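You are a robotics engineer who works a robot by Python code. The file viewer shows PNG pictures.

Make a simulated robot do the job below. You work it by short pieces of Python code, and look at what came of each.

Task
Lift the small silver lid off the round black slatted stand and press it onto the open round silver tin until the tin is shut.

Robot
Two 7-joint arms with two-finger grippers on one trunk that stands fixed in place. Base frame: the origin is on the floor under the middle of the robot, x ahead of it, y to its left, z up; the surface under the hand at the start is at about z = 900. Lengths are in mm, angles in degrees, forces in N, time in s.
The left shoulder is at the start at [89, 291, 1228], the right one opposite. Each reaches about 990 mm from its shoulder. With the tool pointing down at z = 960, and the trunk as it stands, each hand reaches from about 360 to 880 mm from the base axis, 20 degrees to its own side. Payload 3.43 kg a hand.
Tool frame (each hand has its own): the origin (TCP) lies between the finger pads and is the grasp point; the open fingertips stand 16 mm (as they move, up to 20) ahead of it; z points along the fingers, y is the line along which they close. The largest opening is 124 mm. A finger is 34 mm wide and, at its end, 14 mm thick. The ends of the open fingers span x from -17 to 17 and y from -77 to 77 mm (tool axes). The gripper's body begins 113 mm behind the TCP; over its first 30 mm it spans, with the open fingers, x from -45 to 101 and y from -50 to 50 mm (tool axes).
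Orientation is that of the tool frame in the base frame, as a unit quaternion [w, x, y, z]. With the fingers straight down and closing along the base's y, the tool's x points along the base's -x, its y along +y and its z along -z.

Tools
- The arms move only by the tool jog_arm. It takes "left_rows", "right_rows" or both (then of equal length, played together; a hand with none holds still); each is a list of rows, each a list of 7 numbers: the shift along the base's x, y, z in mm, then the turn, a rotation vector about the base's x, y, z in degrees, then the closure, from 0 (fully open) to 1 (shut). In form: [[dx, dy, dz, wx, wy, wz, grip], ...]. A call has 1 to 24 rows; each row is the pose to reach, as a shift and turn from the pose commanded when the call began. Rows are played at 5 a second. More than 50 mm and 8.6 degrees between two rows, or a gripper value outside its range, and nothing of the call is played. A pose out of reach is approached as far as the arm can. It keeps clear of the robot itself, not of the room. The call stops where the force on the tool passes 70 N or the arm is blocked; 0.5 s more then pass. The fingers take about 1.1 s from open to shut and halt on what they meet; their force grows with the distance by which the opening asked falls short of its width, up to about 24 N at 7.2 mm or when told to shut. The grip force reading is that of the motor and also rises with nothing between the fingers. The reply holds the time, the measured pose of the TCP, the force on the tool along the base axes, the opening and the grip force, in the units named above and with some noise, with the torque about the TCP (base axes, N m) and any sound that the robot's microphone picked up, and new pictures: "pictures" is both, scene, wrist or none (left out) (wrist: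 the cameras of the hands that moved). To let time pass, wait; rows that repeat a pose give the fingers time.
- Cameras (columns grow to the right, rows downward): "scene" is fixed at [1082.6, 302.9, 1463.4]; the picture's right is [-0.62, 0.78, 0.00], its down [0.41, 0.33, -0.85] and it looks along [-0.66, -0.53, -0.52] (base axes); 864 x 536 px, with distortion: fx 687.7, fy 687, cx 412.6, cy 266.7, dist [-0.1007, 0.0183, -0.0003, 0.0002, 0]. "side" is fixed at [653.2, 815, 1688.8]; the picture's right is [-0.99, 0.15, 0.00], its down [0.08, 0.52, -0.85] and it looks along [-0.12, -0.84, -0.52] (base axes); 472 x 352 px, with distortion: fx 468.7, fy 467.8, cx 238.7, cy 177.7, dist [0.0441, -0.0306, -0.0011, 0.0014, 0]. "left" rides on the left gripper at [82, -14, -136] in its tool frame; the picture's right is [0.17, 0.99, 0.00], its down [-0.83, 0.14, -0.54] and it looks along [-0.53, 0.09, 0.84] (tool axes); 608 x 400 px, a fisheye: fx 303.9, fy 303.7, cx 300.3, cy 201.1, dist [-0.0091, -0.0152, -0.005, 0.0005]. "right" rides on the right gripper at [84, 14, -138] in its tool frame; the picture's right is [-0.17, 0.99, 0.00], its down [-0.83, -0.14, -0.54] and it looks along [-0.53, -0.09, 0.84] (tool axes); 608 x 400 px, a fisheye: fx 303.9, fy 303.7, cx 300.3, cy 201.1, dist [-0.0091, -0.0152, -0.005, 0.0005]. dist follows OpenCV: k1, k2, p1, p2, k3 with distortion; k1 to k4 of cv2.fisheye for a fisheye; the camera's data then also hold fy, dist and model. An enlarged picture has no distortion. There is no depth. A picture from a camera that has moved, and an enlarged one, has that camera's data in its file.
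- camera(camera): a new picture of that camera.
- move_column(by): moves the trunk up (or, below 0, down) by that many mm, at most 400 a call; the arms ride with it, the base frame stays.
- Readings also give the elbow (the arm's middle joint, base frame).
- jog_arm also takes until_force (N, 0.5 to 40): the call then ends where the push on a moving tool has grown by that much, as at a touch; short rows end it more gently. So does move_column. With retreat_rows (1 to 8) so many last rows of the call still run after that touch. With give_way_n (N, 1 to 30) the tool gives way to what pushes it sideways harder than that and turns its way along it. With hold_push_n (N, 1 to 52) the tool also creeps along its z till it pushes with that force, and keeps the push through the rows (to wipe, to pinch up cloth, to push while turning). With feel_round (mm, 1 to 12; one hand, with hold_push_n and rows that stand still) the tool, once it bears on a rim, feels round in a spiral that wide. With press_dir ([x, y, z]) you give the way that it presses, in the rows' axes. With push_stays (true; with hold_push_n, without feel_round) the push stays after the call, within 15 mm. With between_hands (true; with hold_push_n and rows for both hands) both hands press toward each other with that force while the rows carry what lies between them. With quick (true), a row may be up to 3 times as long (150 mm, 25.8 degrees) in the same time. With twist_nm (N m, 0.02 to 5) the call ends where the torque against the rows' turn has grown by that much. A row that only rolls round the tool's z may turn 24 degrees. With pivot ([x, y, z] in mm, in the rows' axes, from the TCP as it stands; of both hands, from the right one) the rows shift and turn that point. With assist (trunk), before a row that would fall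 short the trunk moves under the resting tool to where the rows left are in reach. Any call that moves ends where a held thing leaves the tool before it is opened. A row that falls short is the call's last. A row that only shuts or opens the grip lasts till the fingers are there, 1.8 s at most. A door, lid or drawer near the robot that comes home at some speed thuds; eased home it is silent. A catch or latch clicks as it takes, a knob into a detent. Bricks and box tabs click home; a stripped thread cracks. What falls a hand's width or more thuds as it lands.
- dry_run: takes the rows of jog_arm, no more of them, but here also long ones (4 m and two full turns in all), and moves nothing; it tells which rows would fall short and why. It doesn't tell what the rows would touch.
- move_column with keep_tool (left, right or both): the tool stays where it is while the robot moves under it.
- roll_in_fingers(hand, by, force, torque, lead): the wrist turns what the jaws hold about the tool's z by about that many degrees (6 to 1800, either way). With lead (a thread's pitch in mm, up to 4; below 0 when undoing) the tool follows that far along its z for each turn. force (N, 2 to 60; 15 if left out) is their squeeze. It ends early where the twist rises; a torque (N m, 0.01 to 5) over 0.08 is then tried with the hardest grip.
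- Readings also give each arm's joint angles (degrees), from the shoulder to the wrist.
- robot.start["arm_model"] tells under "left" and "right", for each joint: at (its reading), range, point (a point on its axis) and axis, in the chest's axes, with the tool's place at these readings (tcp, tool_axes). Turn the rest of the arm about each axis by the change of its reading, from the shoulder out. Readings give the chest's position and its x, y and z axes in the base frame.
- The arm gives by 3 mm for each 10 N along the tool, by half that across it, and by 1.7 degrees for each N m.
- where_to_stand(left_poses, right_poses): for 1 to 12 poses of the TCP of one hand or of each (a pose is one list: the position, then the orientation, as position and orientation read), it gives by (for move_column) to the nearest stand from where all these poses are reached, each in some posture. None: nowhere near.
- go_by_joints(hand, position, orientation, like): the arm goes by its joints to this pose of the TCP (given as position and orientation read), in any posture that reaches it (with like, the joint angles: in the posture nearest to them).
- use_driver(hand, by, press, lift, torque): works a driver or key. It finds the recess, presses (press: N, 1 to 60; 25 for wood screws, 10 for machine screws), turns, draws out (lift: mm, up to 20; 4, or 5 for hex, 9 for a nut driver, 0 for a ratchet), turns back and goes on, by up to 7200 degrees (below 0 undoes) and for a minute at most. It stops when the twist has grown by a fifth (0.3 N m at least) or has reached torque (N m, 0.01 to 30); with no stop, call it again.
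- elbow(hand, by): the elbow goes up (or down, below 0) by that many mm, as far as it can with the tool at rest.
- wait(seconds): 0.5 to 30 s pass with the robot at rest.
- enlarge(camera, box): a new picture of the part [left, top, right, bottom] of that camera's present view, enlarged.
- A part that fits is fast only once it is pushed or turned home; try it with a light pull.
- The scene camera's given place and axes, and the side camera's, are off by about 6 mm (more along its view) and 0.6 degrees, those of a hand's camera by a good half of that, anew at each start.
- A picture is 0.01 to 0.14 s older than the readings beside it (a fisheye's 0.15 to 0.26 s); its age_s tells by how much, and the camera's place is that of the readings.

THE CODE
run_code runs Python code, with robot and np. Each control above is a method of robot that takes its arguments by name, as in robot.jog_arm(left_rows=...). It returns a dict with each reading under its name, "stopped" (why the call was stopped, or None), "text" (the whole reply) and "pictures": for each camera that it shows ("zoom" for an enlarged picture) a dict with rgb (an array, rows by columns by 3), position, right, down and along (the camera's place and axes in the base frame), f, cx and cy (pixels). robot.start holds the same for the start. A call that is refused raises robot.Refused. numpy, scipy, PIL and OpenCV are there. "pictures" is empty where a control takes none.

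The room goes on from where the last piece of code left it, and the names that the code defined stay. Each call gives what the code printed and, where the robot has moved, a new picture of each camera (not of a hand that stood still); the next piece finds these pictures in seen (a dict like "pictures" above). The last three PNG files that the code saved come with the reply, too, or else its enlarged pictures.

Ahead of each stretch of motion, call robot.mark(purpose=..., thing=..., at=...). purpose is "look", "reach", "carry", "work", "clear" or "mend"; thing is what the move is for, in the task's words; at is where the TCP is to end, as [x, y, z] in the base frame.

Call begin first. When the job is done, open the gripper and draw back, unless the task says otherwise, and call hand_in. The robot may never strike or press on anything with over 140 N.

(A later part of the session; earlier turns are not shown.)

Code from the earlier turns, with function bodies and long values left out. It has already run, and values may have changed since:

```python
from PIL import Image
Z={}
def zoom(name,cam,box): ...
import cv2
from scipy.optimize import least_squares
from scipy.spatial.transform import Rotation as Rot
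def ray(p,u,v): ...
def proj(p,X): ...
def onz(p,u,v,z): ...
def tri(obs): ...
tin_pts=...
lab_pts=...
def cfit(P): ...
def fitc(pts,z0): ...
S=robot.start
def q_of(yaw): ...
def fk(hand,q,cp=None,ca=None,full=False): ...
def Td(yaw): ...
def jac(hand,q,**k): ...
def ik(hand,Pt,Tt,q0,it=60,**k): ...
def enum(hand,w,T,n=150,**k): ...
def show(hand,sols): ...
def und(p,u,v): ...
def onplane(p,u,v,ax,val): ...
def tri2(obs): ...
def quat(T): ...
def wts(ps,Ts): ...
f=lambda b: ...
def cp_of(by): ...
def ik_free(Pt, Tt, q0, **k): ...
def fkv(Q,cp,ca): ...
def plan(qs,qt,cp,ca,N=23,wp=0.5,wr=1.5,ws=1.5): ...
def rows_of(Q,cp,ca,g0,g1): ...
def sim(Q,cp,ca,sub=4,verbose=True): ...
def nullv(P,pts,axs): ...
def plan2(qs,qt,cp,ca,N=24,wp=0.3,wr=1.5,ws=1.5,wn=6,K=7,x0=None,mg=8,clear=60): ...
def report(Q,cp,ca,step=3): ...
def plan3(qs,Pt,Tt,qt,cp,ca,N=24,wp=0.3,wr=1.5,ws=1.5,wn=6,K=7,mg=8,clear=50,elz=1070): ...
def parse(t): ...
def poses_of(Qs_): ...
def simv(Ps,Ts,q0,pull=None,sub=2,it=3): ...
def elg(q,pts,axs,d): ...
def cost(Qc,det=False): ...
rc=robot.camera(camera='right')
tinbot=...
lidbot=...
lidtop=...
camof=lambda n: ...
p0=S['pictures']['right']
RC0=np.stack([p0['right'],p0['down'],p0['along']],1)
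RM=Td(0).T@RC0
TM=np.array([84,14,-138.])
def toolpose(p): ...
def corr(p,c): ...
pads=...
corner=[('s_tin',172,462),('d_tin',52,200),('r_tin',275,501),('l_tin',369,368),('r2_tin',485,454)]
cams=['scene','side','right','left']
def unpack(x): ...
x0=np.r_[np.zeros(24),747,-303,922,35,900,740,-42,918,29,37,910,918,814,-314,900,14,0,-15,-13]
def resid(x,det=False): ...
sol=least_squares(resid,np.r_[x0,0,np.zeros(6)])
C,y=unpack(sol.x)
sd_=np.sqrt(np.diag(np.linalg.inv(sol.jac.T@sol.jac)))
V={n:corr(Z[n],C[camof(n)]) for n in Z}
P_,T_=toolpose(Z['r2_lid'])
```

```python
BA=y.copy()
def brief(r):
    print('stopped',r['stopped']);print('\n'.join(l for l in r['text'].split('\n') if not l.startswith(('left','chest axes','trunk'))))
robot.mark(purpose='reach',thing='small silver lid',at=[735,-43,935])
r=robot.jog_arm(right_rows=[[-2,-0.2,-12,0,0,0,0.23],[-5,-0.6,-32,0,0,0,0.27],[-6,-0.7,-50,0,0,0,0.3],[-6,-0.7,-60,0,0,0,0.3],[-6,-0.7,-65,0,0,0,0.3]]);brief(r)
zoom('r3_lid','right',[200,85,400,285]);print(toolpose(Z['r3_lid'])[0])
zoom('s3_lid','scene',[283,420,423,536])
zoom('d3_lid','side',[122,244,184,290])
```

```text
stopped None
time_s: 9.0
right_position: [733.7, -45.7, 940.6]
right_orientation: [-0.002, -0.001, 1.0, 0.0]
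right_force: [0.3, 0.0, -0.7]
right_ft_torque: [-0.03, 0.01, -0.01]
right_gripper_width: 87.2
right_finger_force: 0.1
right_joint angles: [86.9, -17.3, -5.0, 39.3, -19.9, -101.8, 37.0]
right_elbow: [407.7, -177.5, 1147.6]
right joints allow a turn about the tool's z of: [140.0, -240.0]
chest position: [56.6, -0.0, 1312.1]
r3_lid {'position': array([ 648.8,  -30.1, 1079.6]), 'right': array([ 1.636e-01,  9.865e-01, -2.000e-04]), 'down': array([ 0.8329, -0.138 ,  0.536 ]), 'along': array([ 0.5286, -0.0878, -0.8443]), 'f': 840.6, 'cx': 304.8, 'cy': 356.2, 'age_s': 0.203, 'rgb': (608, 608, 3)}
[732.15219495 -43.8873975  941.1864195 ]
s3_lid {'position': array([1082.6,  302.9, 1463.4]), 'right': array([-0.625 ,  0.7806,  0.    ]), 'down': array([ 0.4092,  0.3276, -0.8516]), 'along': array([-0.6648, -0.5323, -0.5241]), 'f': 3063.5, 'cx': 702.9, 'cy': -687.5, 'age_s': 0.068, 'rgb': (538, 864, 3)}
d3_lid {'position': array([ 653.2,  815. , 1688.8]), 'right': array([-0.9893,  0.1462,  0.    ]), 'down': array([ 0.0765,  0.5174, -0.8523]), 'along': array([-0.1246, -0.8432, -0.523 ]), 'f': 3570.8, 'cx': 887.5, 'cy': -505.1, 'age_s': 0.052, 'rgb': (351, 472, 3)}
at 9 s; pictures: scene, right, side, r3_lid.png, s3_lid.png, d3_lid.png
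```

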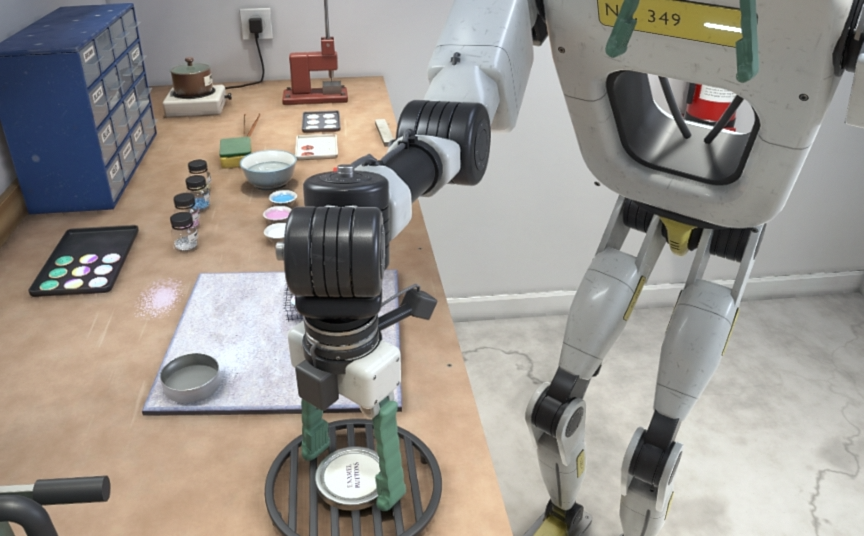

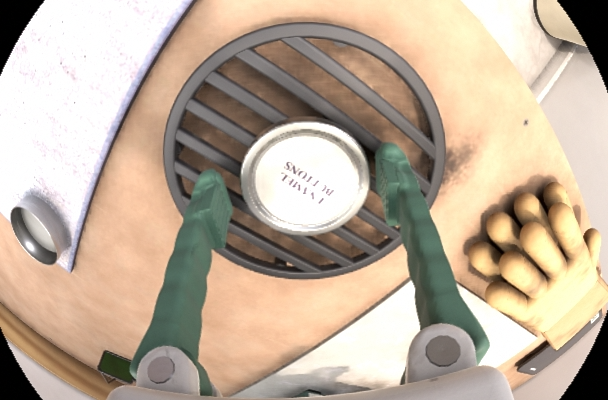

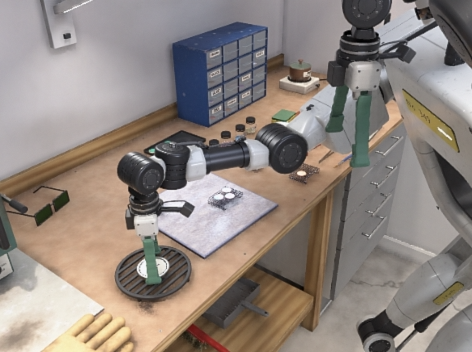

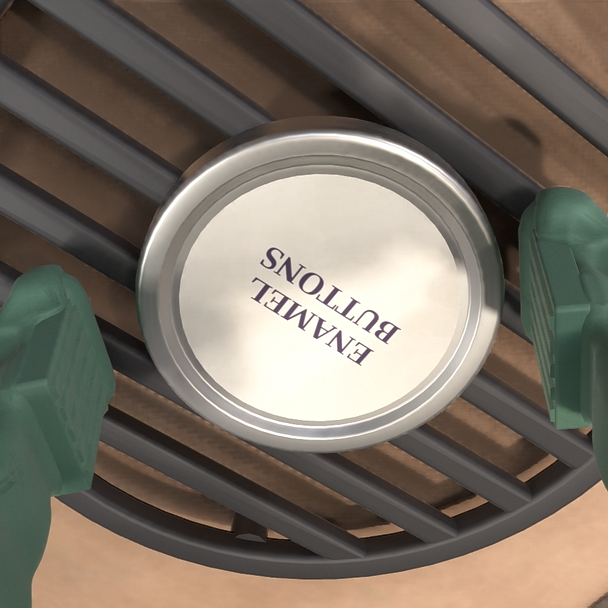

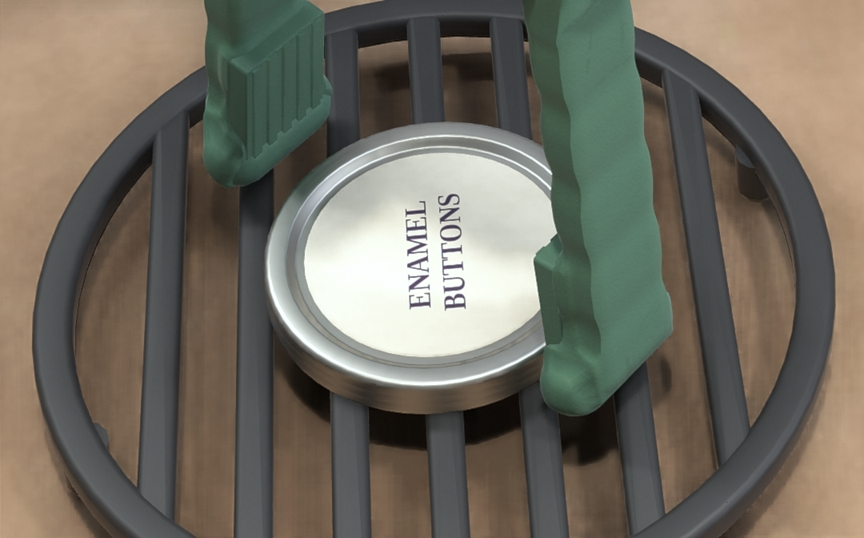

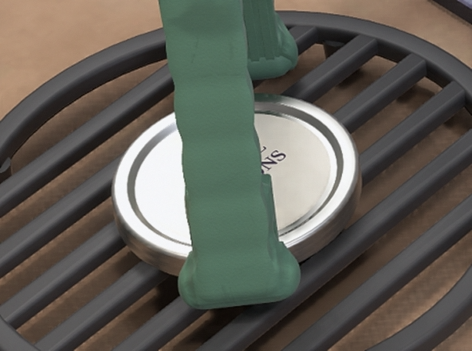

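```python
def vw(n): return corr(Z[n],C[camof(n)])
def circle3(c,r,T=np.eye(3),n=180):
    a=np.linspace(0,2*np.pi,n);return np.array(c)+(np.stack([r*np.cos(a),r*np.sin(a),0*a],1))@T.T
def overlay(n,circs,name=None):
    im=np.ascontiguousarray(Z[n]['rgb'].copy())
    for X,col in circs:
        for u,v in proj(vw(n),X)[::2]: cv2.circle(im,(int(round(u*16)),int(round(v*16))),14,col,-1,cv2.LINE_AA,4)
    Image.fromarray(im).save((name or 'o_'+n)+'.png')
pl=[(179,290),(192,245),(230,202),(280,179),(330,174),(380,183),(430,214),(460,258),(467,297),(455,345),(420,387),(370,413),(320,420),(270,412),(220,382),(190,338)]
for z in (921,923,925):
    print(z,np.round(cfit(np.array([onz(vw('r3_lid'),u,v,z) for u,v in pl])),2),np.round(cfit(np.array([onz(vw('r2_lid'),u,v,z) for u,v in lab_pts['r2_lid']])),2))
overlay('r3_lid',[(circle3([BA[5],BA[6],BA[7]],BA[8]),(255,0,0)),(circle3([BA[5],BA[6],BA[10]],BA[9]),(0,255,0)),(circle3([BA[5],BA[6],BA[11]],BA[9]),(0,0,255))])
```

```text
921 [ 7.344e+02 -4.063e+01  2.960e+01  2.800e-01] [ 7.3486e+02 -4.3010e+01  2.9340e+01  1.3000e-01]
923 [ 7.3328e+02 -4.0500e+01  2.9210e+01  2.8000e-01] [ 7.3415e+02 -4.2880e+01  2.9070e+01  1.3000e-01]
925 [ 7.3217e+02 -4.0370e+01  2.8830e+01  2.8000e-01] [ 7.3344e+02 -4.2750e+01  2.8800e+01  1.3000e-01]
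at 9 s; pictures: o_r3_lid.png
```

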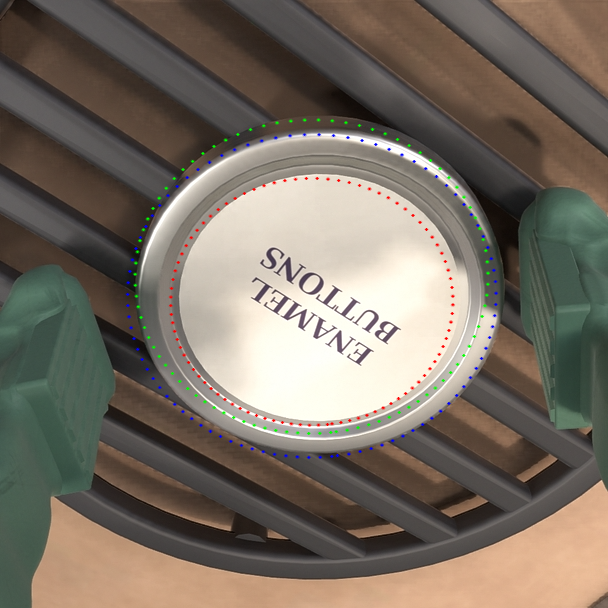

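```python
P_,T_=toolpose(Z['r3_lid'])
obs=[('r3_lid',1,-1,47,382),('r3_lid',-1,-1,92,491),('r3_lid',1,1,555,307),('r3_lid',-1,1,555,428),('s3_lid',-1,-1,246,73),('s3_lid',1,-1,325,11),('s3_lid',-1,1,534,256),('d3_lid',1,1,270,175)]
def rs(x):
    o=[]
    for n,sx,sy,u,v in obs:
        X=P_+(x[:3] if n[0]!='r' else 0)+T_@np.array([sx*12.2,sy*x[3],x[4]]);o.extend(proj(vw(n),X)[0]-[u,v])
    return np.r_[o,x[:3]*[0.5,0.5,2]]
s_=least_squares(rs,[0,0,0,42,-17]);print(s_.x.round(2),s_.fun.round(1),'tool',P_+s_.x[:3],'lid',BA[5:7])
```

```text
[  0.43  -1.56   0.28  42.06 -16.92] [-0.1 -1.4 -1.4 -2.   0.2  1.8  0.9  1.1  1.5  0.8 -1.1  0.8  0.   0.4
  0.8 -2.4  0.2 -0.8  0.6] tool [732.5789029  -45.44243908 941.46327985] lid [734.07598277 -43.11920314]
at 9 s; pictures: none, as the robot has not moved
```

```python
robot.mark(purpose='reach',thing='small silver lid',at=[735,-43,935])
zs=[1.5,3,4,5,6,7,8,9,10,11]
r=robot.jog_arm(right_rows=[[1.3*min(1,(i+1)/2),2.8*min(1,(i+1)/2),-z,0,0,0,0.3] for i,z in enumerate(zs)],until_force=2);brief(r)
zoom('r4_lid','right',[200,85,400,285]);print(toolpose(Z['r4_lid'])[0])
zoom('s4_lid','scene',[283,420,423,536])
zoom('d4_lid','side',[122,244,184,290])
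```

```text
stopped stopped in row 4 (right hand): the force on the tool changed by as much as was asked; the commanded pose now lies on the row's line, as far along as the tool got
time_s: 10.3
right_position: [734.8, -41.4, 937.4]
right_orientation: [-0.002, -0.001, 1.0, 0.0]
right_force: [-0.2, -1.0, -0.9]
right_ft_torque: [-0.03, 0.01, 0.0]
right_gripper_width: 87.2
right_finger_force: 0.1
right_joint angles: [87.7, -17.4, -5.4, 37.4, -19.4, -100.5, 36.8]
right_elbow: [409.3, -171.1, 1152.8]
right joints allow a turn about the tool's z of: [120.0, -190.0]
chest position: [56.5, -0.0, 1312.1]
stopped in row 4 (right hand): the force on the tool changed by as much as was asked; the commanded pose now lies on the row's line, as far along as the tool got
r4_lid {'position': array([ 651.1,  -26.7, 1075.5]), 'right': array([0.1648, 0.9863, 0.0013]), 'down': array([ 0.8331, -0.1399,  0.5352]), 'along': array([ 0.528 , -0.0872, -0.8448]), 'f': 840.6, 'cx': 304.8, 'cy': 356.2, 'age_s': 0.197, 'rgb': (608, 608, 3)}
[734.34508229 -40.37314161 937.01064491]
s4_lid {'position': array([1082.6,  302.9, 1463.4]), 'right': array([-0.625 ,  0.7806,  0.    ]), 'down': array([ 0.4092,  0.3276, -0.8516]), 'along': array([-0.6648, -0.5323, -0.5241]), 'f': 3063.5, 'cx': 702.9, 'cy': -687.5, 'age_s': 0.062, 'rgb': (538, 864, 3)}
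d4_lid {'position': array([ 653.2,  815. , 1688.8]), 'right': array([-0.9893,  0.1462,  0.    ]), 'down': array([ 0.0765,  0.5174, -0.8523]), 'along': array([-0.1246, -0.8432, -0.523 ]), 'f': 3570.8, 'cx': 887.5, 'cy': -505.1, 'age_s': 0.047, 'rgb': (351, 472, 3)}
at 10 s; pictures: scene, right, side, r4_lid.png, s4_lid.png, d4_lid.png
```

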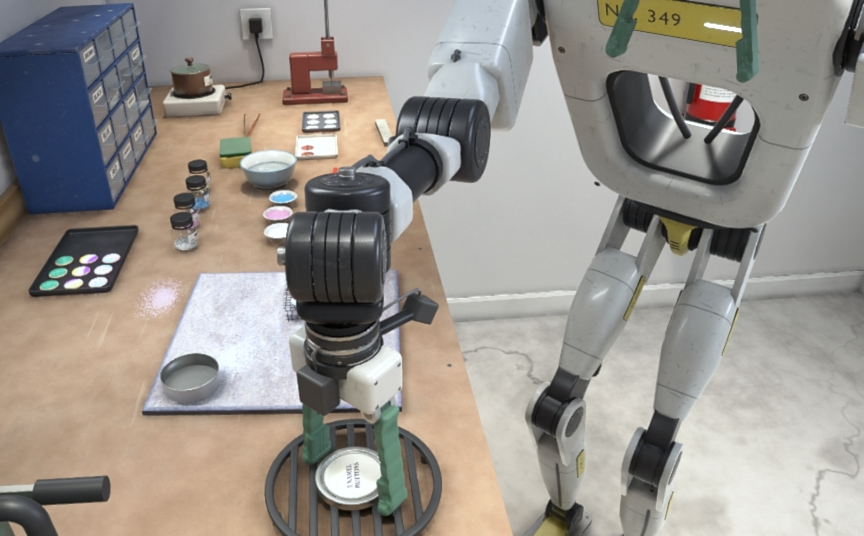

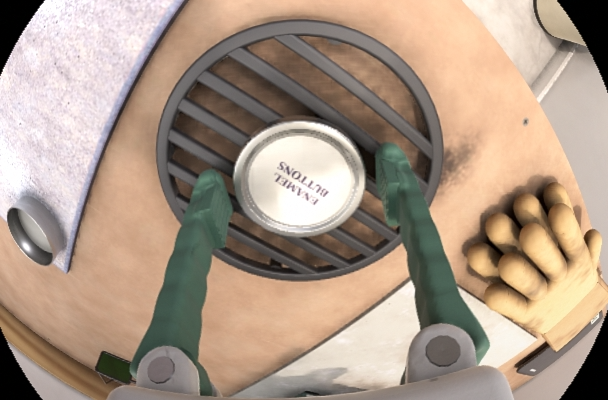

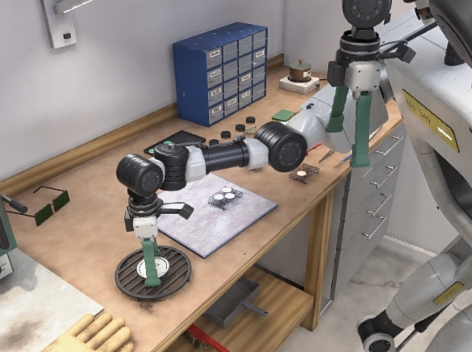

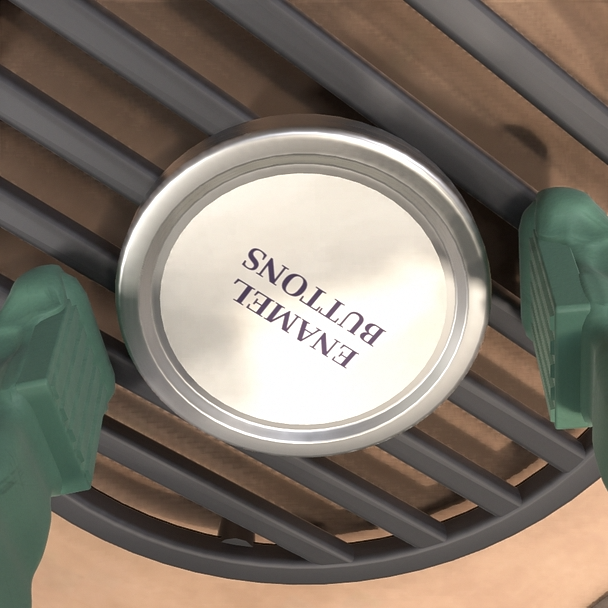

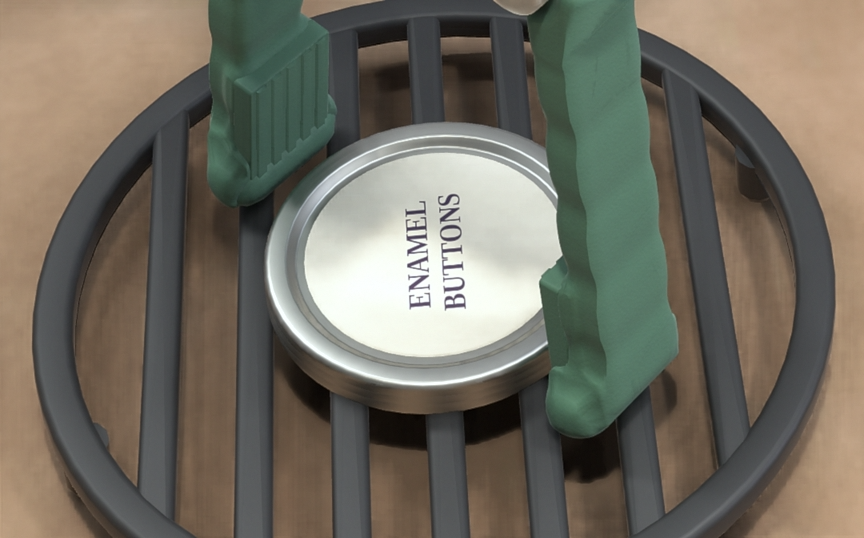

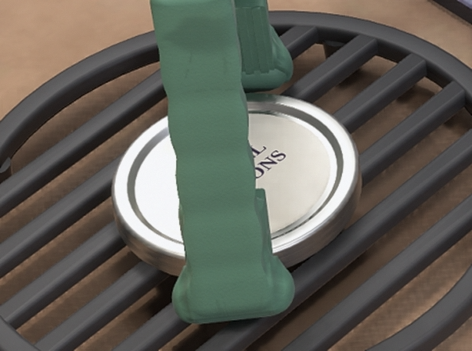

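```python
v=vw('d4_lid')
P_,T_=toolpose(Z['r4_lid'])
pl=[(160,290),(172,247),(210,203),(260,179),(310,173),(360,181),(410,210),(445,255),(453,297),(442,345),(405,392),(355,418),(305,425),(250,415),(200,384),(170,338)]
c=cfit(np.array([onz(vw('r4_lid'),u,v_,923) for u,v_ in pl]));print('lid rel tool',np.array(c[:2])-P_[:2],c[2:])
yc=BA[6]-(c[1]-P_[1])
for d in (46,48,50,52,54):
    print(d,onplane(v,235,323,1,yc+d)[2].round(1),onplane(v,265,91,1,yc-d)[2].round(1))
print('slat top',BA[10])
zoom('s4_a','scene',[295,435,345,475]);zoom('s4_b','scene',[365,485,415,525]);zoom('l4','left',[190,215,250,275])
```

```text
lid rel tool [-1.14786821  0.3439335 ] (np.float64(29.058620668719023), np.float64(0.2188803668865047))
46 905.2 916.5
48 907.1 914.8
50 909.1 913.0
52 911.0 911.3
54 913.0 909.6
slat top 914.8138643205536
s4_a {'position': array([1082.6,  302.9, 1463.4]), 'right': array([-0.625 ,  0.7806,  0.    ]), 'down': array([ 0.4092,  0.3276, -0.8516]), 'along': array([-0.6648, -0.5323, -0.5241]), 'f': 8913.2, 'cx': 1644.9, 'cy': -2199.1, 'age_s': 0.062, 'rgb': (538, 864, 3)}
s4_b {'position': array([1082.6,  302.9, 1463.4]), 'right': array([-0.625 ,  0.7806,  0.    ]), 'down': array([ 0.4092,  0.3276, -0.8516]), 'along': array([-0.6648, -0.5323, -0.5241]), 'f': 8855.9, 'cx': 727.7, 'cy': -2843.5, 'age_s': 0.062, 'rgb': (538, 864, 3)}
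l4 {'position': array([ 263.4,   65.3, 1424.9]), 'right': array([-1.660e-01,  9.862e-01, -5.000e-04]), 'down': array([0.8299, 0.1399, 0.5401]), 'along': array([ 0.5326,  0.0892, -0.8416]), 'f': 2268.1, 'cx': 934.6, 'cy': -44.3, 'age_s': 0.224, 'rgb': (608, 608, 3)}
at 10 s; pictures: s4_a.png, s4_b.png, l4.png
```

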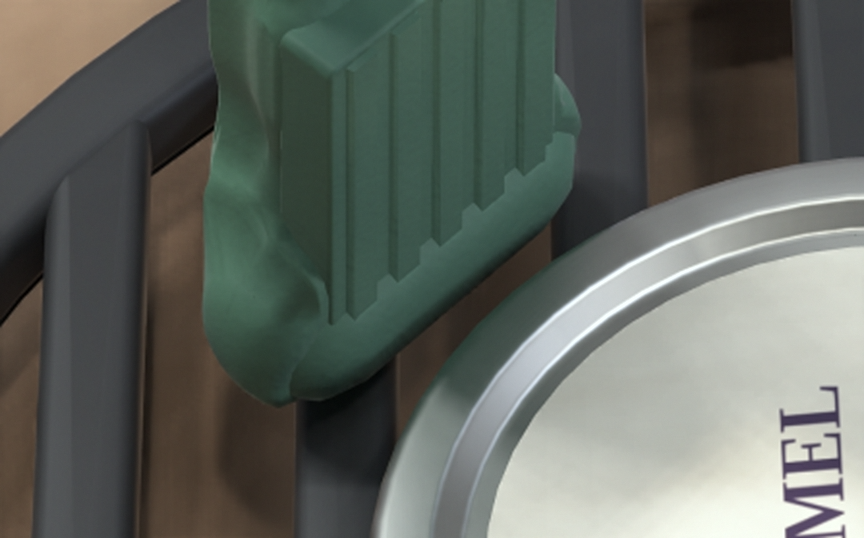

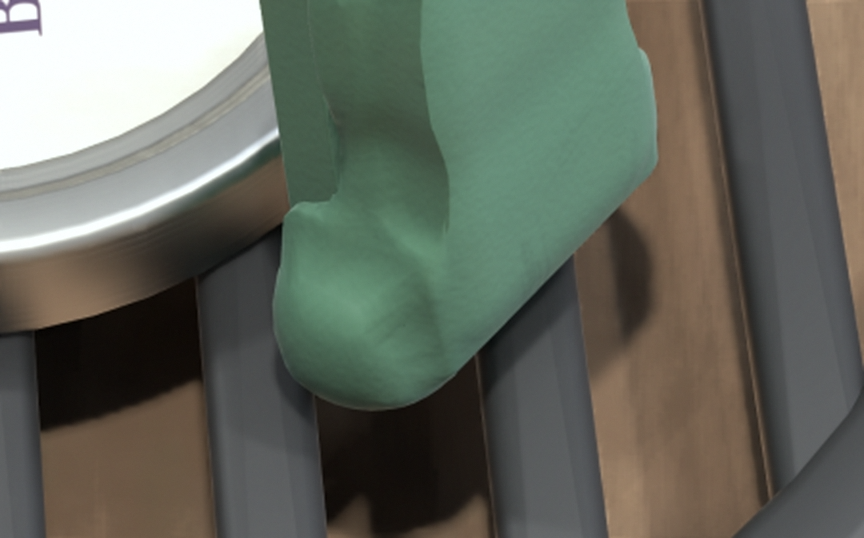

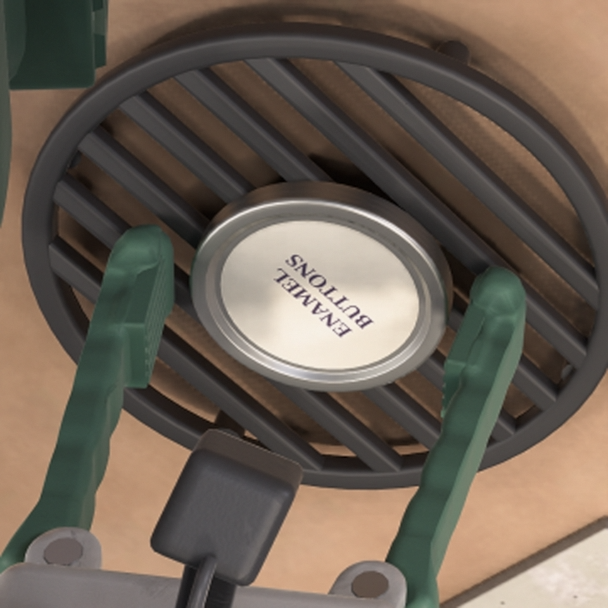

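```python
robot.mark(purpose='reach',thing='small silver lid',at=[734.5,-41.5,938])
r=robot.jog_arm(right_rows=[[-0.3,0,0.5,0,0,0,0.36],[-0.4,0,0.6,0,0,0,0.41],[-0.4,0,0.6,0,0,0,0.45],[-0.4,0,0.6,0,0,0,0.5]]);brief(r)
zoom('r5_lid','right',[200,85,400,285]);print(toolpose(Z['r5_lid'])[0])
zoom('s5_lid','scene',[283,420,423,536])
zoom('d5_lid','side',[122,244,184,290])
```

```text
stopped None
time_s: 11.7
right_position: [734.6, -41.2, 937.4]
right_orientation: [-0.002, -0.001, 1.0, 0.0]
right_force: [0.5, -0.5, 0.0]
right_mean force: [0.26, -0.24, 0.26]
right_ft_torque: [0.05, -0.01, -0.02]
right_gripper_width: 78.5
right_finger_force: 23.2
right_joint angles: [87.5, -17.5, -5.4, 37.8, -19.4, -100.8, 36.9]
right_elbow: [410.7, -171.9, 1151.3]
right joints allow a turn about the tool's z of: [120.0, -190.0]
chest position: [56.6, -0.0, 1312.1]
r5_lid {'position': array([ 651.9,  -26. , 1076.3]), 'right': array([ 0.1629,  0.9866, -0.0015]), 'down': array([ 0.8334, -0.1367,  0.5353]), 'along': array([ 0.528 , -0.0884, -0.8447]), 'f': 840.6, 'cx': 304.8, 'cy': 356.2, 'age_s': 0.215, 'rgb': (608, 608, 3)}
[735.13915903 -39.88833125 937.82849875]
s5_lid {'position': array([1082.6,  302.9, 1463.4]), 'right': array([-0.625 ,  0.7806,  0.    ]), 'down': array([ 0.4092,  0.3276, -0.8516]), 'along': array([-0.6648, -0.5323, -0.5241]), 'f': 3063.5, 'cx': 702.9, 'cy': -687.5, 'age_s': 0.046, 'rgb': (538, 864, 3)}
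d5_lid {'position': array([ 653.2,  815. , 1688.8]), 'right': array([-0.9893,  0.1462,  0.    ]), 'down': array([ 0.0765,  0.5174, -0.8523]), 'along': array([-0.1246, -0.8432, -0.523 ]), 'f': 3570.8, 'cx': 887.5, 'cy': -505.1, 'age_s': 0.097, 'rgb': (351, 472, 3)}
at 12 s; pictures: scene, right, side, r5_lid.png, s5_lid.png, d5_lid.png
```

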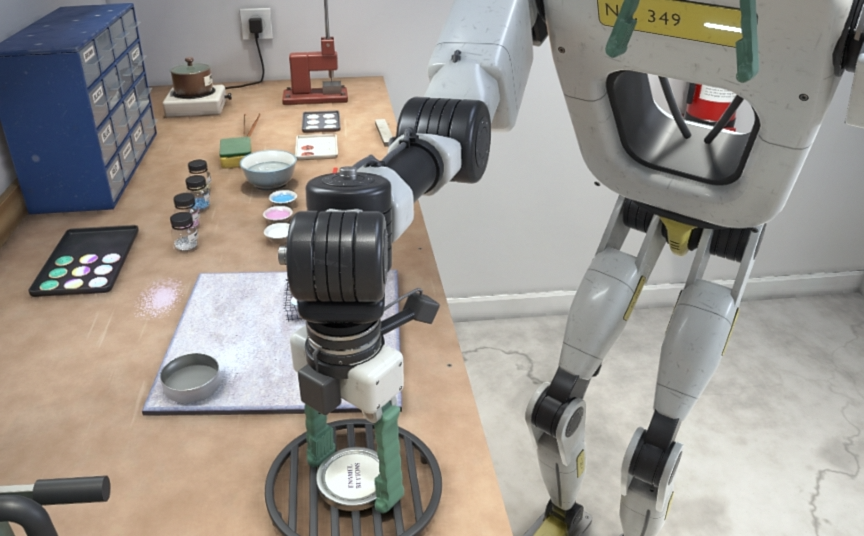

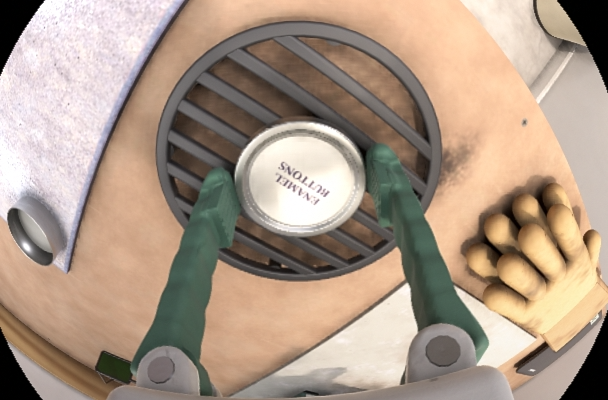

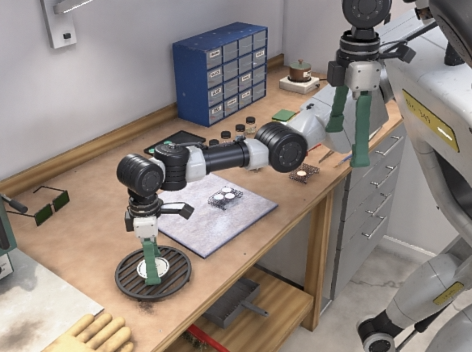

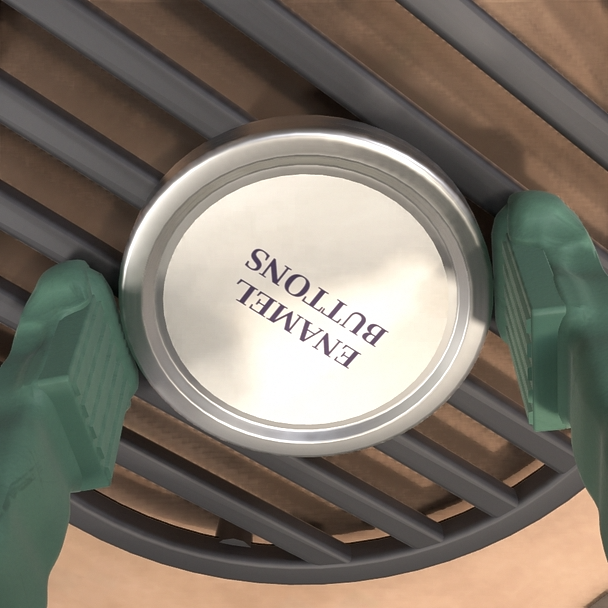

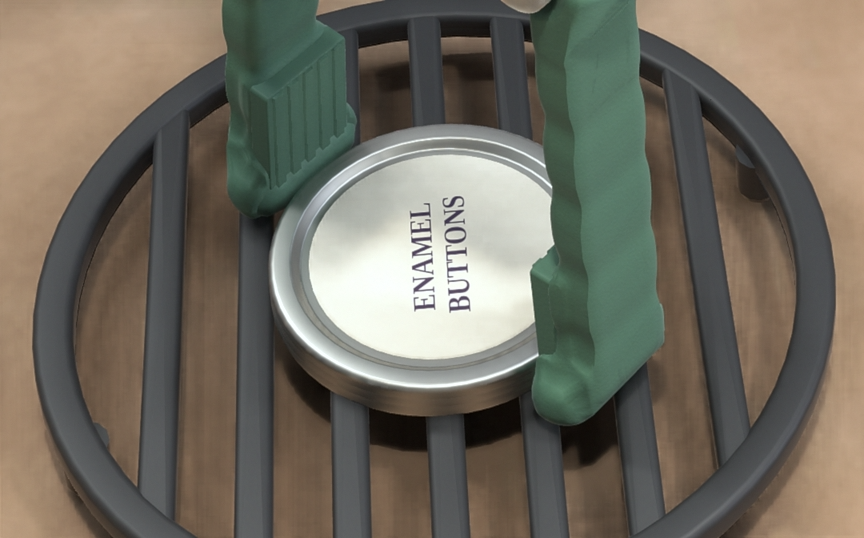

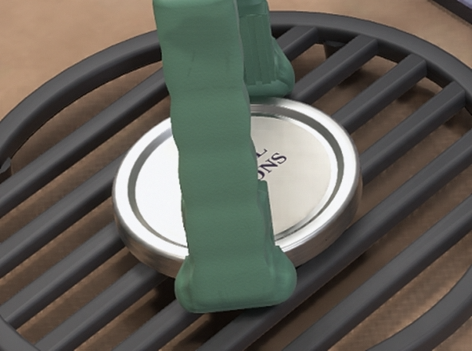

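```python
robot.mark(purpose='carry',thing='small silver lid',at=[742,-302,964])
r=robot.jog_arm(right_rows=[[0,0,3,0,0,0,0.5],[0,-1,10,0,0,0,0.5],[0,-4,20,0,0,0,0.5]]);brief(r)
zoom('r6_lid','right',[200,85,400,285]);print(toolpose(Z['r6_lid'])[0])
zoom('s6_lid','scene',[283,400,423,516])
zoom('d6_lid','side',[122,236,184,282])
```

```text
stopped None
time_s: 12.8
right_position: [734.8, -45.8, 957.5]
right_orientation: [-0.002, -0.001, 1.0, 0.0]
right_force: [0.7, -0.3, -0.7]
right_ft_torque: [0.01, 0.04, 0.01]
right_gripper_width: 78.5
right_finger_force: 23.1
right_joint angles: [87.8, -17.6, -4.1, 40.5, -19.8, -103.9, 36.7]
right_elbow: [411.1, -173.7, 1152.0]
right joints allow a turn about the tool's z of: [130.0, -240.0]
chest position: [56.6, -0.0, 1312.1]
r6_lid {'position': array([ 651. ,  -31.7, 1097.7]), 'right': array([1.637e-01, 9.865e-01, 4.000e-04]), 'down': array([ 0.8317, -0.1383,  0.5377]), 'along': array([ 0.5304, -0.0877, -0.8432]), 'f': 840.6, 'cx': 304.8, 'cy': 356.2, 'age_s': 0.212, 'rgb': (608, 608, 3)}
[734.64463878 -45.46506304 959.46072395]
s6_lid {'position': array([1082.6,  302.9, 1463.4]), 'right': array([-0.625 ,  0.7806,  0.    ]), 'down': array([ 0.4092,  0.3276, -0.8516]), 'along': array([-0.6648, -0.5323, -0.5241]), 'f': 3081.8, 'cx': 703.7, 'cy': -600.6, 'age_s': 0.077, 'rgb': (538, 864, 3)}
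d6_lid {'position': array([ 653.2,  815. , 1688.8]), 'right': array([-0.9893,  0.1462,  0.    ]), 'down': array([ 0.0765,  0.5174, -0.8523]), 'along': array([-0.1246, -0.8432, -0.523 ]), 'f': 3570.8, 'cx': 887.8, 'cy': -444.3, 'age_s': 0.061, 'rgb': (351, 472, 3)}
at 13 s; pictures: scene, right, side, r6_lid.png, s6_lid.png, d6_lid.png
```

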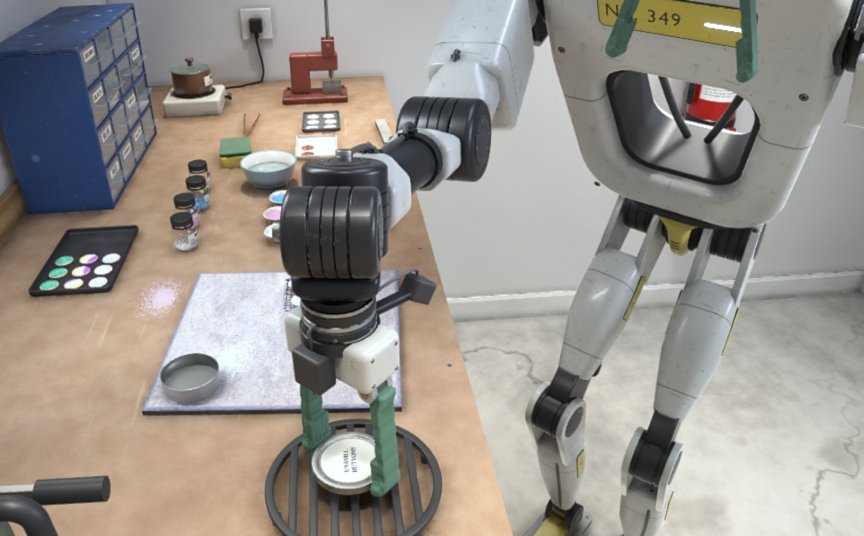

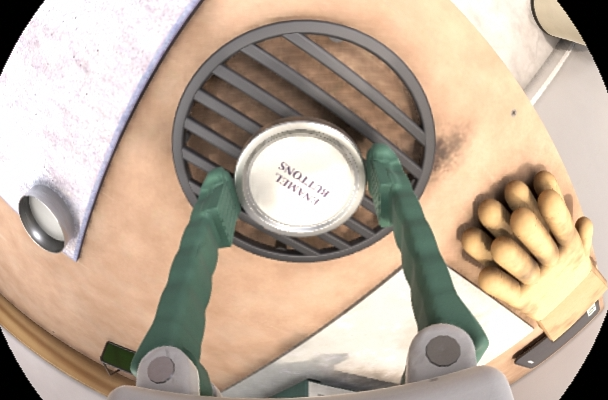

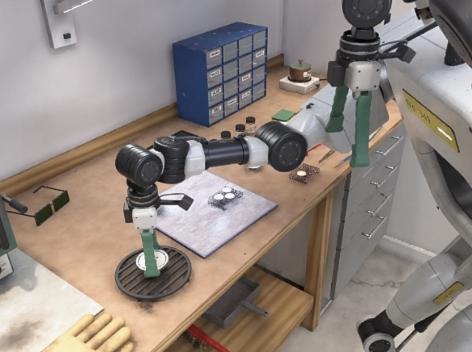

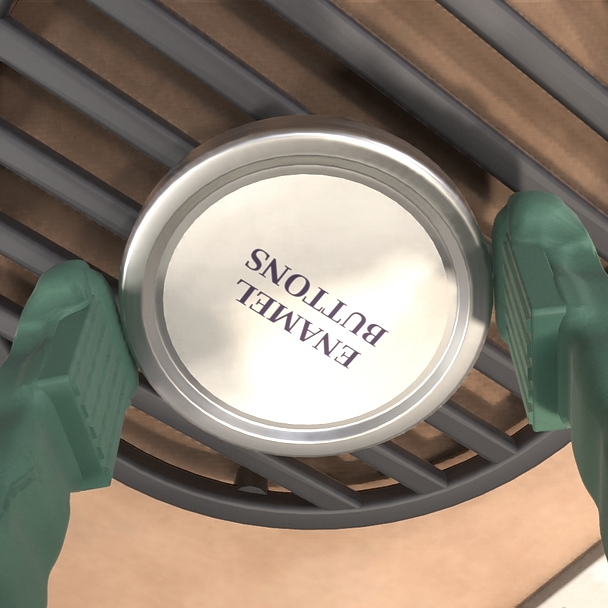

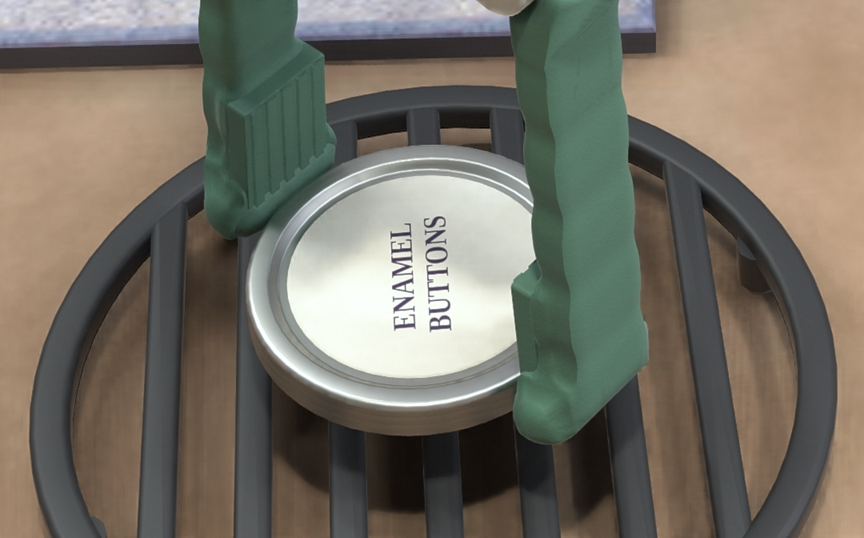

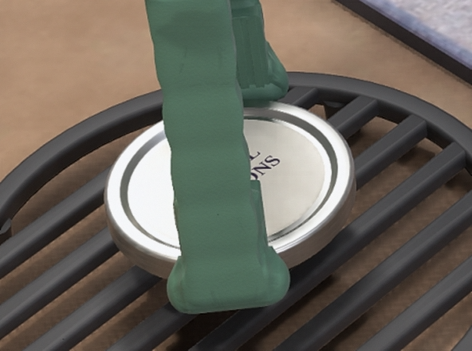

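```python
N=12;rows=[]
for i in range(1,N+1):
    t=i/N;u=t*t*(3-2*t)
    rows.append([7.5*u,-255*u,3*u+10*np.sin(np.pi*t)**0.6 if i<N else 3.0,0,0,0,0.5])
d=robot.dry_run(right_rows=rows)['text'];print(d)
if d.startswith('every'):
    robot.mark(purpose='carry',thing='small silver lid',at=[742,-301,961])
    r=robot.jog_arm(right_rows=rows);brief(r)
    zoom('r7','right',[200,85,400,285]);print(toolpose(Z['r7'])[0])
    zoom('s7','scene',[135,325,240,410])
    zoom('d7','side',[126,181,178,220])
```

```text
every row is in reach
stopped None
time_s: 15.6
right_position: [741.8, -300.7, 963.3]
right_orientation: [0.001, 0.0, 1.0, -0.002]
right_force: [-0.7, 0.3, 0.4]
right_ft_torque: [-0.02, -0.01, -0.01]
right_gripper_width: 78.5
right_finger_force: 23.2
right_joint angles: [82.6, -1.9, 14.0, 55.3, -33.6, -113.6, 24.7]
right_elbow: [411.3, -286.7, 1113.0]
right joints allow a turn about the tool's z of: [250.0, 0.0]
chest position: [56.6, -0.1, 1312.1]
r7 {'position': array([ 658.1, -285.2, 1102.1]), 'right': array([ 0.1646,  0.9864, -0.0029]), 'down': array([ 0.8297, -0.1368,  0.5412]), 'along': array([ 0.5334, -0.0915, -0.8409]), 'f': 840.6, 'cx': 304.8, 'cy': 356.2, 'age_s': 0.214, 'rgb': (608, 608, 3)}
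[ 742.22947414 -299.58467347  964.21848293]
s7 {'position': array([1082.6,  302.9, 1463.4]), 'right': array([-0.625 ,  0.7806,  0.    ]), 'down': array([ 0.4092,  0.3276, -0.8516]), 'along': array([-0.6648, -0.5323, -0.5241]), 'f': 4211.5, 'cx': 1832.9, 'cy': -360.3, 'age_s': 0.078, 'rgb': (538, 864, 3)}
d7 {'position': array([ 653.2,  815. , 1688.8]), 'right': array([-0.9893,  0.1462,  0.    ]), 'down': array([ 0.0765,  0.5174, -0.8523]), 'along': array([-0.1246, -0.8432, -0.523 ]), 'f': 4212.6, 'cx': 1014.7, 'cy': -29.8, 'age_s': 0.063, 'rgb': (351, 472, 3)}
at 16 s; pictures: scene, right, side, r7.png, s7.png, d7.png
```

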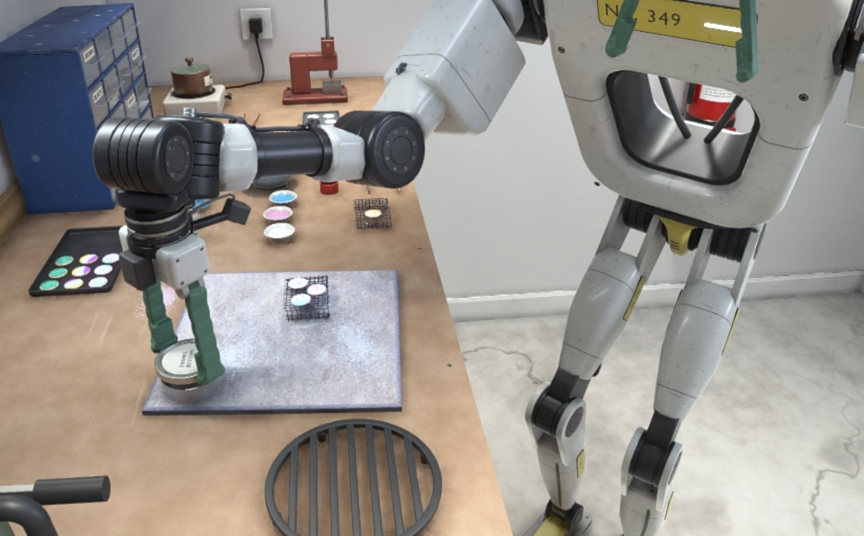

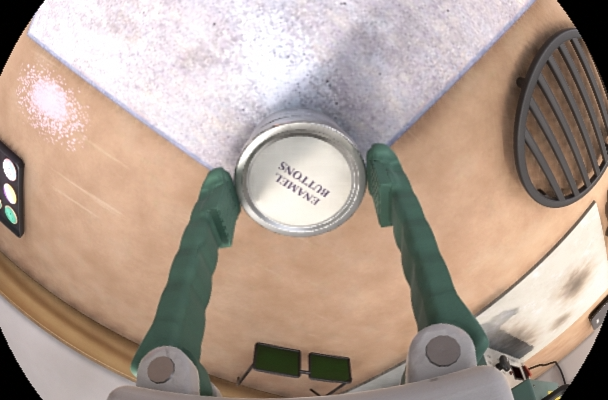

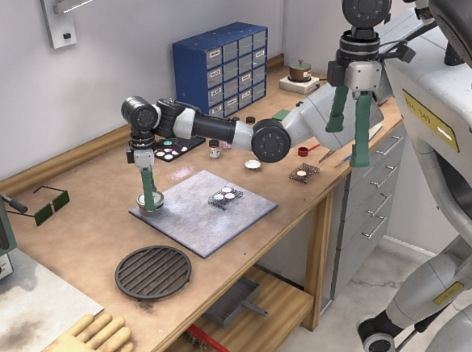

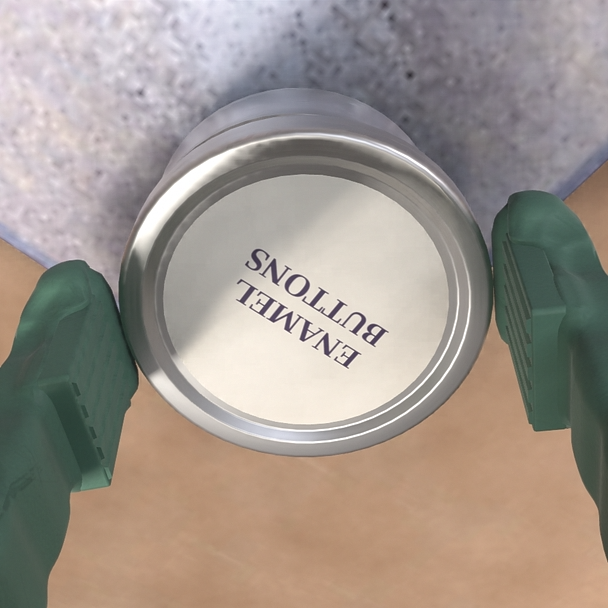

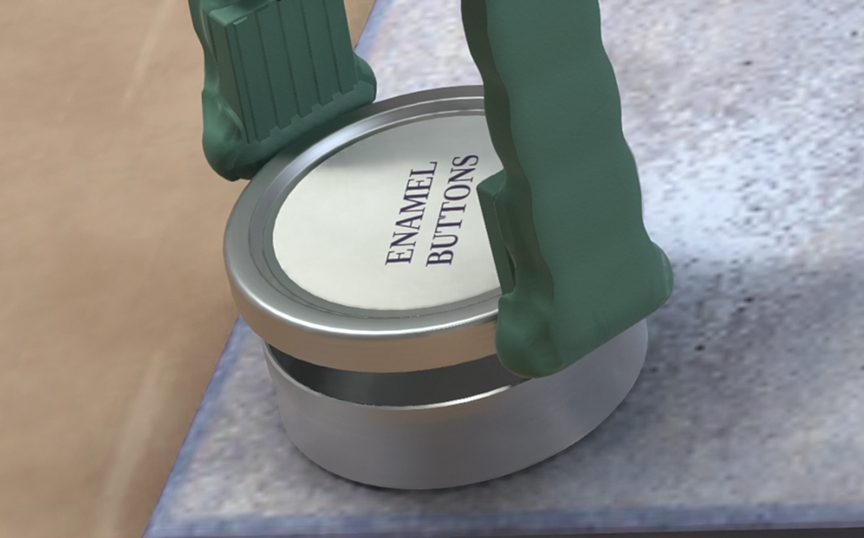

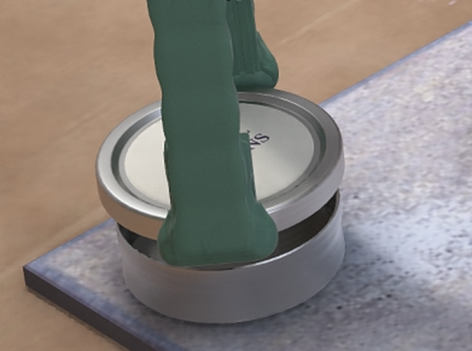

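```python
from scipy.ndimage import map_coordinates,gaussian_filter
def rect(n,c,half=20,res=0.2):
    g=np.arange(-half,half+1e-6,res);XX,YY=np.meshgrid(g,g,indexing='ij')
    X=np.stack([XX+c[0],YY+c[1],0*XX+c[2]],-1).reshape(-1,3);uv=proj(vw(n),X)
    im=Z[n]['rgb'][...,1].astype(np.float32)
    return map_coordinates(im,[uv[:,1],uv[:,0]],order=1).reshape(XX.shape)
def edges(n,c,rad,angs,span=1.5):
    im=gaussian_filter(Z[n]['rgb'].astype(np.float32),(0.8,0.8,0));out=[]
    rr=np.linspace(rad-span,rad+span,61)
    for a in np.radians(angs):
        X=np.stack([c[0]+rr*np.cos(a),c[1]+rr*np.sin(a),0*rr+c[2]],1);uv=proj(vw(n),X)
        p=np.stack([map_coordinates(im[...,k],[uv[:,1],uv[:,0]],order=1) for k in range(3)],1)
        g=np.linalg.norm(np.gradient(gaussian_filter(p,(1.5,0)),axis=0),axis=1);i=g.argmax()
        if 2<i<58: out.append(X[i])
    return np.array(out)
def rfit(P):
    for _ in range(3):
        c=cfit(P);e=np.abs(np.hypot(P[:,0]-c[0],P[:,1]-c[1])-c[2]);P=P[e<max(0.15,1.6*c[3])]
    return np.round(cfit(P),2),len(P)
c2=rfit(edges('r2_lid',[734.15,-42.9,BA[7]],29.1,np.arange(0,360,4),0.7));print(c2)
hp=lambda a:(a/gaussian_filter(a,10)).astype(np.float32)
tpl=hp(rect('r2_lid',[c2[0][0],c2[0][1],BA[7]],half=17))
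def find(n,c,mask=None):
    im=hp(rect(n,c,half=23));mt=cv2.matchTemplate(np.clip(im,0.8,1.1),np.clip(tpl,0.8,1.1),cv2.TM_CCOEFF_NORMED)
    i,j=np.unravel_index(mt.argmax(),mt.shape);X=np.array([c[0]+i*0.2-6,c[1]+j*0.2-6,c[2]]);return X,mt.max()
def lidpos(ns,c):
    ob=[]
    for n in ns:
        X,q=find(n,c);print('  ',n,X.round(2),round(q,2));ob.append((n,X))
    A=np.zeros((3,3));b=np.zeros(3)
    for n,X in ob:
        p=vw(n)['position'];d=(X-p)/np.linalg.norm(X-p);M=np.eye(3)-np.outer(d,d);A+=M;b+=M@p
    return np.linalg.solve(A,b)
print('start',lidpos(['s_lid','d_lid'],BA[5:8]))
print('hover',lidpos(['s7','d7'],[741,-301,949]))
print('hand',find('r7',[741,-300,949.3]))
print('tin bottom in hand cam',np.round(cfit(np.array([onz(vw('r7'),u,v_,BA[4]) for u,v_ in [(166,168),(190,130),(230,102),(270,90),(300,87),(340,93),(380,112),(410,140)]])),2))
for n in ('s7','d7','r7'):
    overlay(n,[(circle3([BA[0],BA[1],BA[2]],BA[3]),(255,0,0)),(circle3([BA[0],BA[1],BA[4]],BA[3]),(255,0,0)),(circle3([BA[0],BA[1],949],BA[8]),(0,0,255)),(circle3([BA[0],BA[1],949-8.1],BA[9]),(255,255,0))])
```

```text
(array([ 7.3407e+02, -4.3120e+01,  2.9080e+01,  4.0000e-02]), 87)
   s_lid [734.08 -43.12 922.94] 0.93
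   d_lid [734.28 -42.92 922.94] 0.9
start [734.22910393 -42.94319049 923.0411708 ]
   s7 [ 742.4 -298.8  949. ] 0.79
   d7 [ 741.8 -299.   949. ] 0.12
hover [ 741.89288716 -299.7296023   948.36541169]
hand (array([ 741.6, -299.6,  949.3]), np.float32(0.8999062))
tin bottom in hand cam [ 7.4252e+02 -3.0205e+02  3.4550e+01  1.1000e-01]
at 16 s; pictures: o_s7.png, o_d7.png, o_r7.png
```

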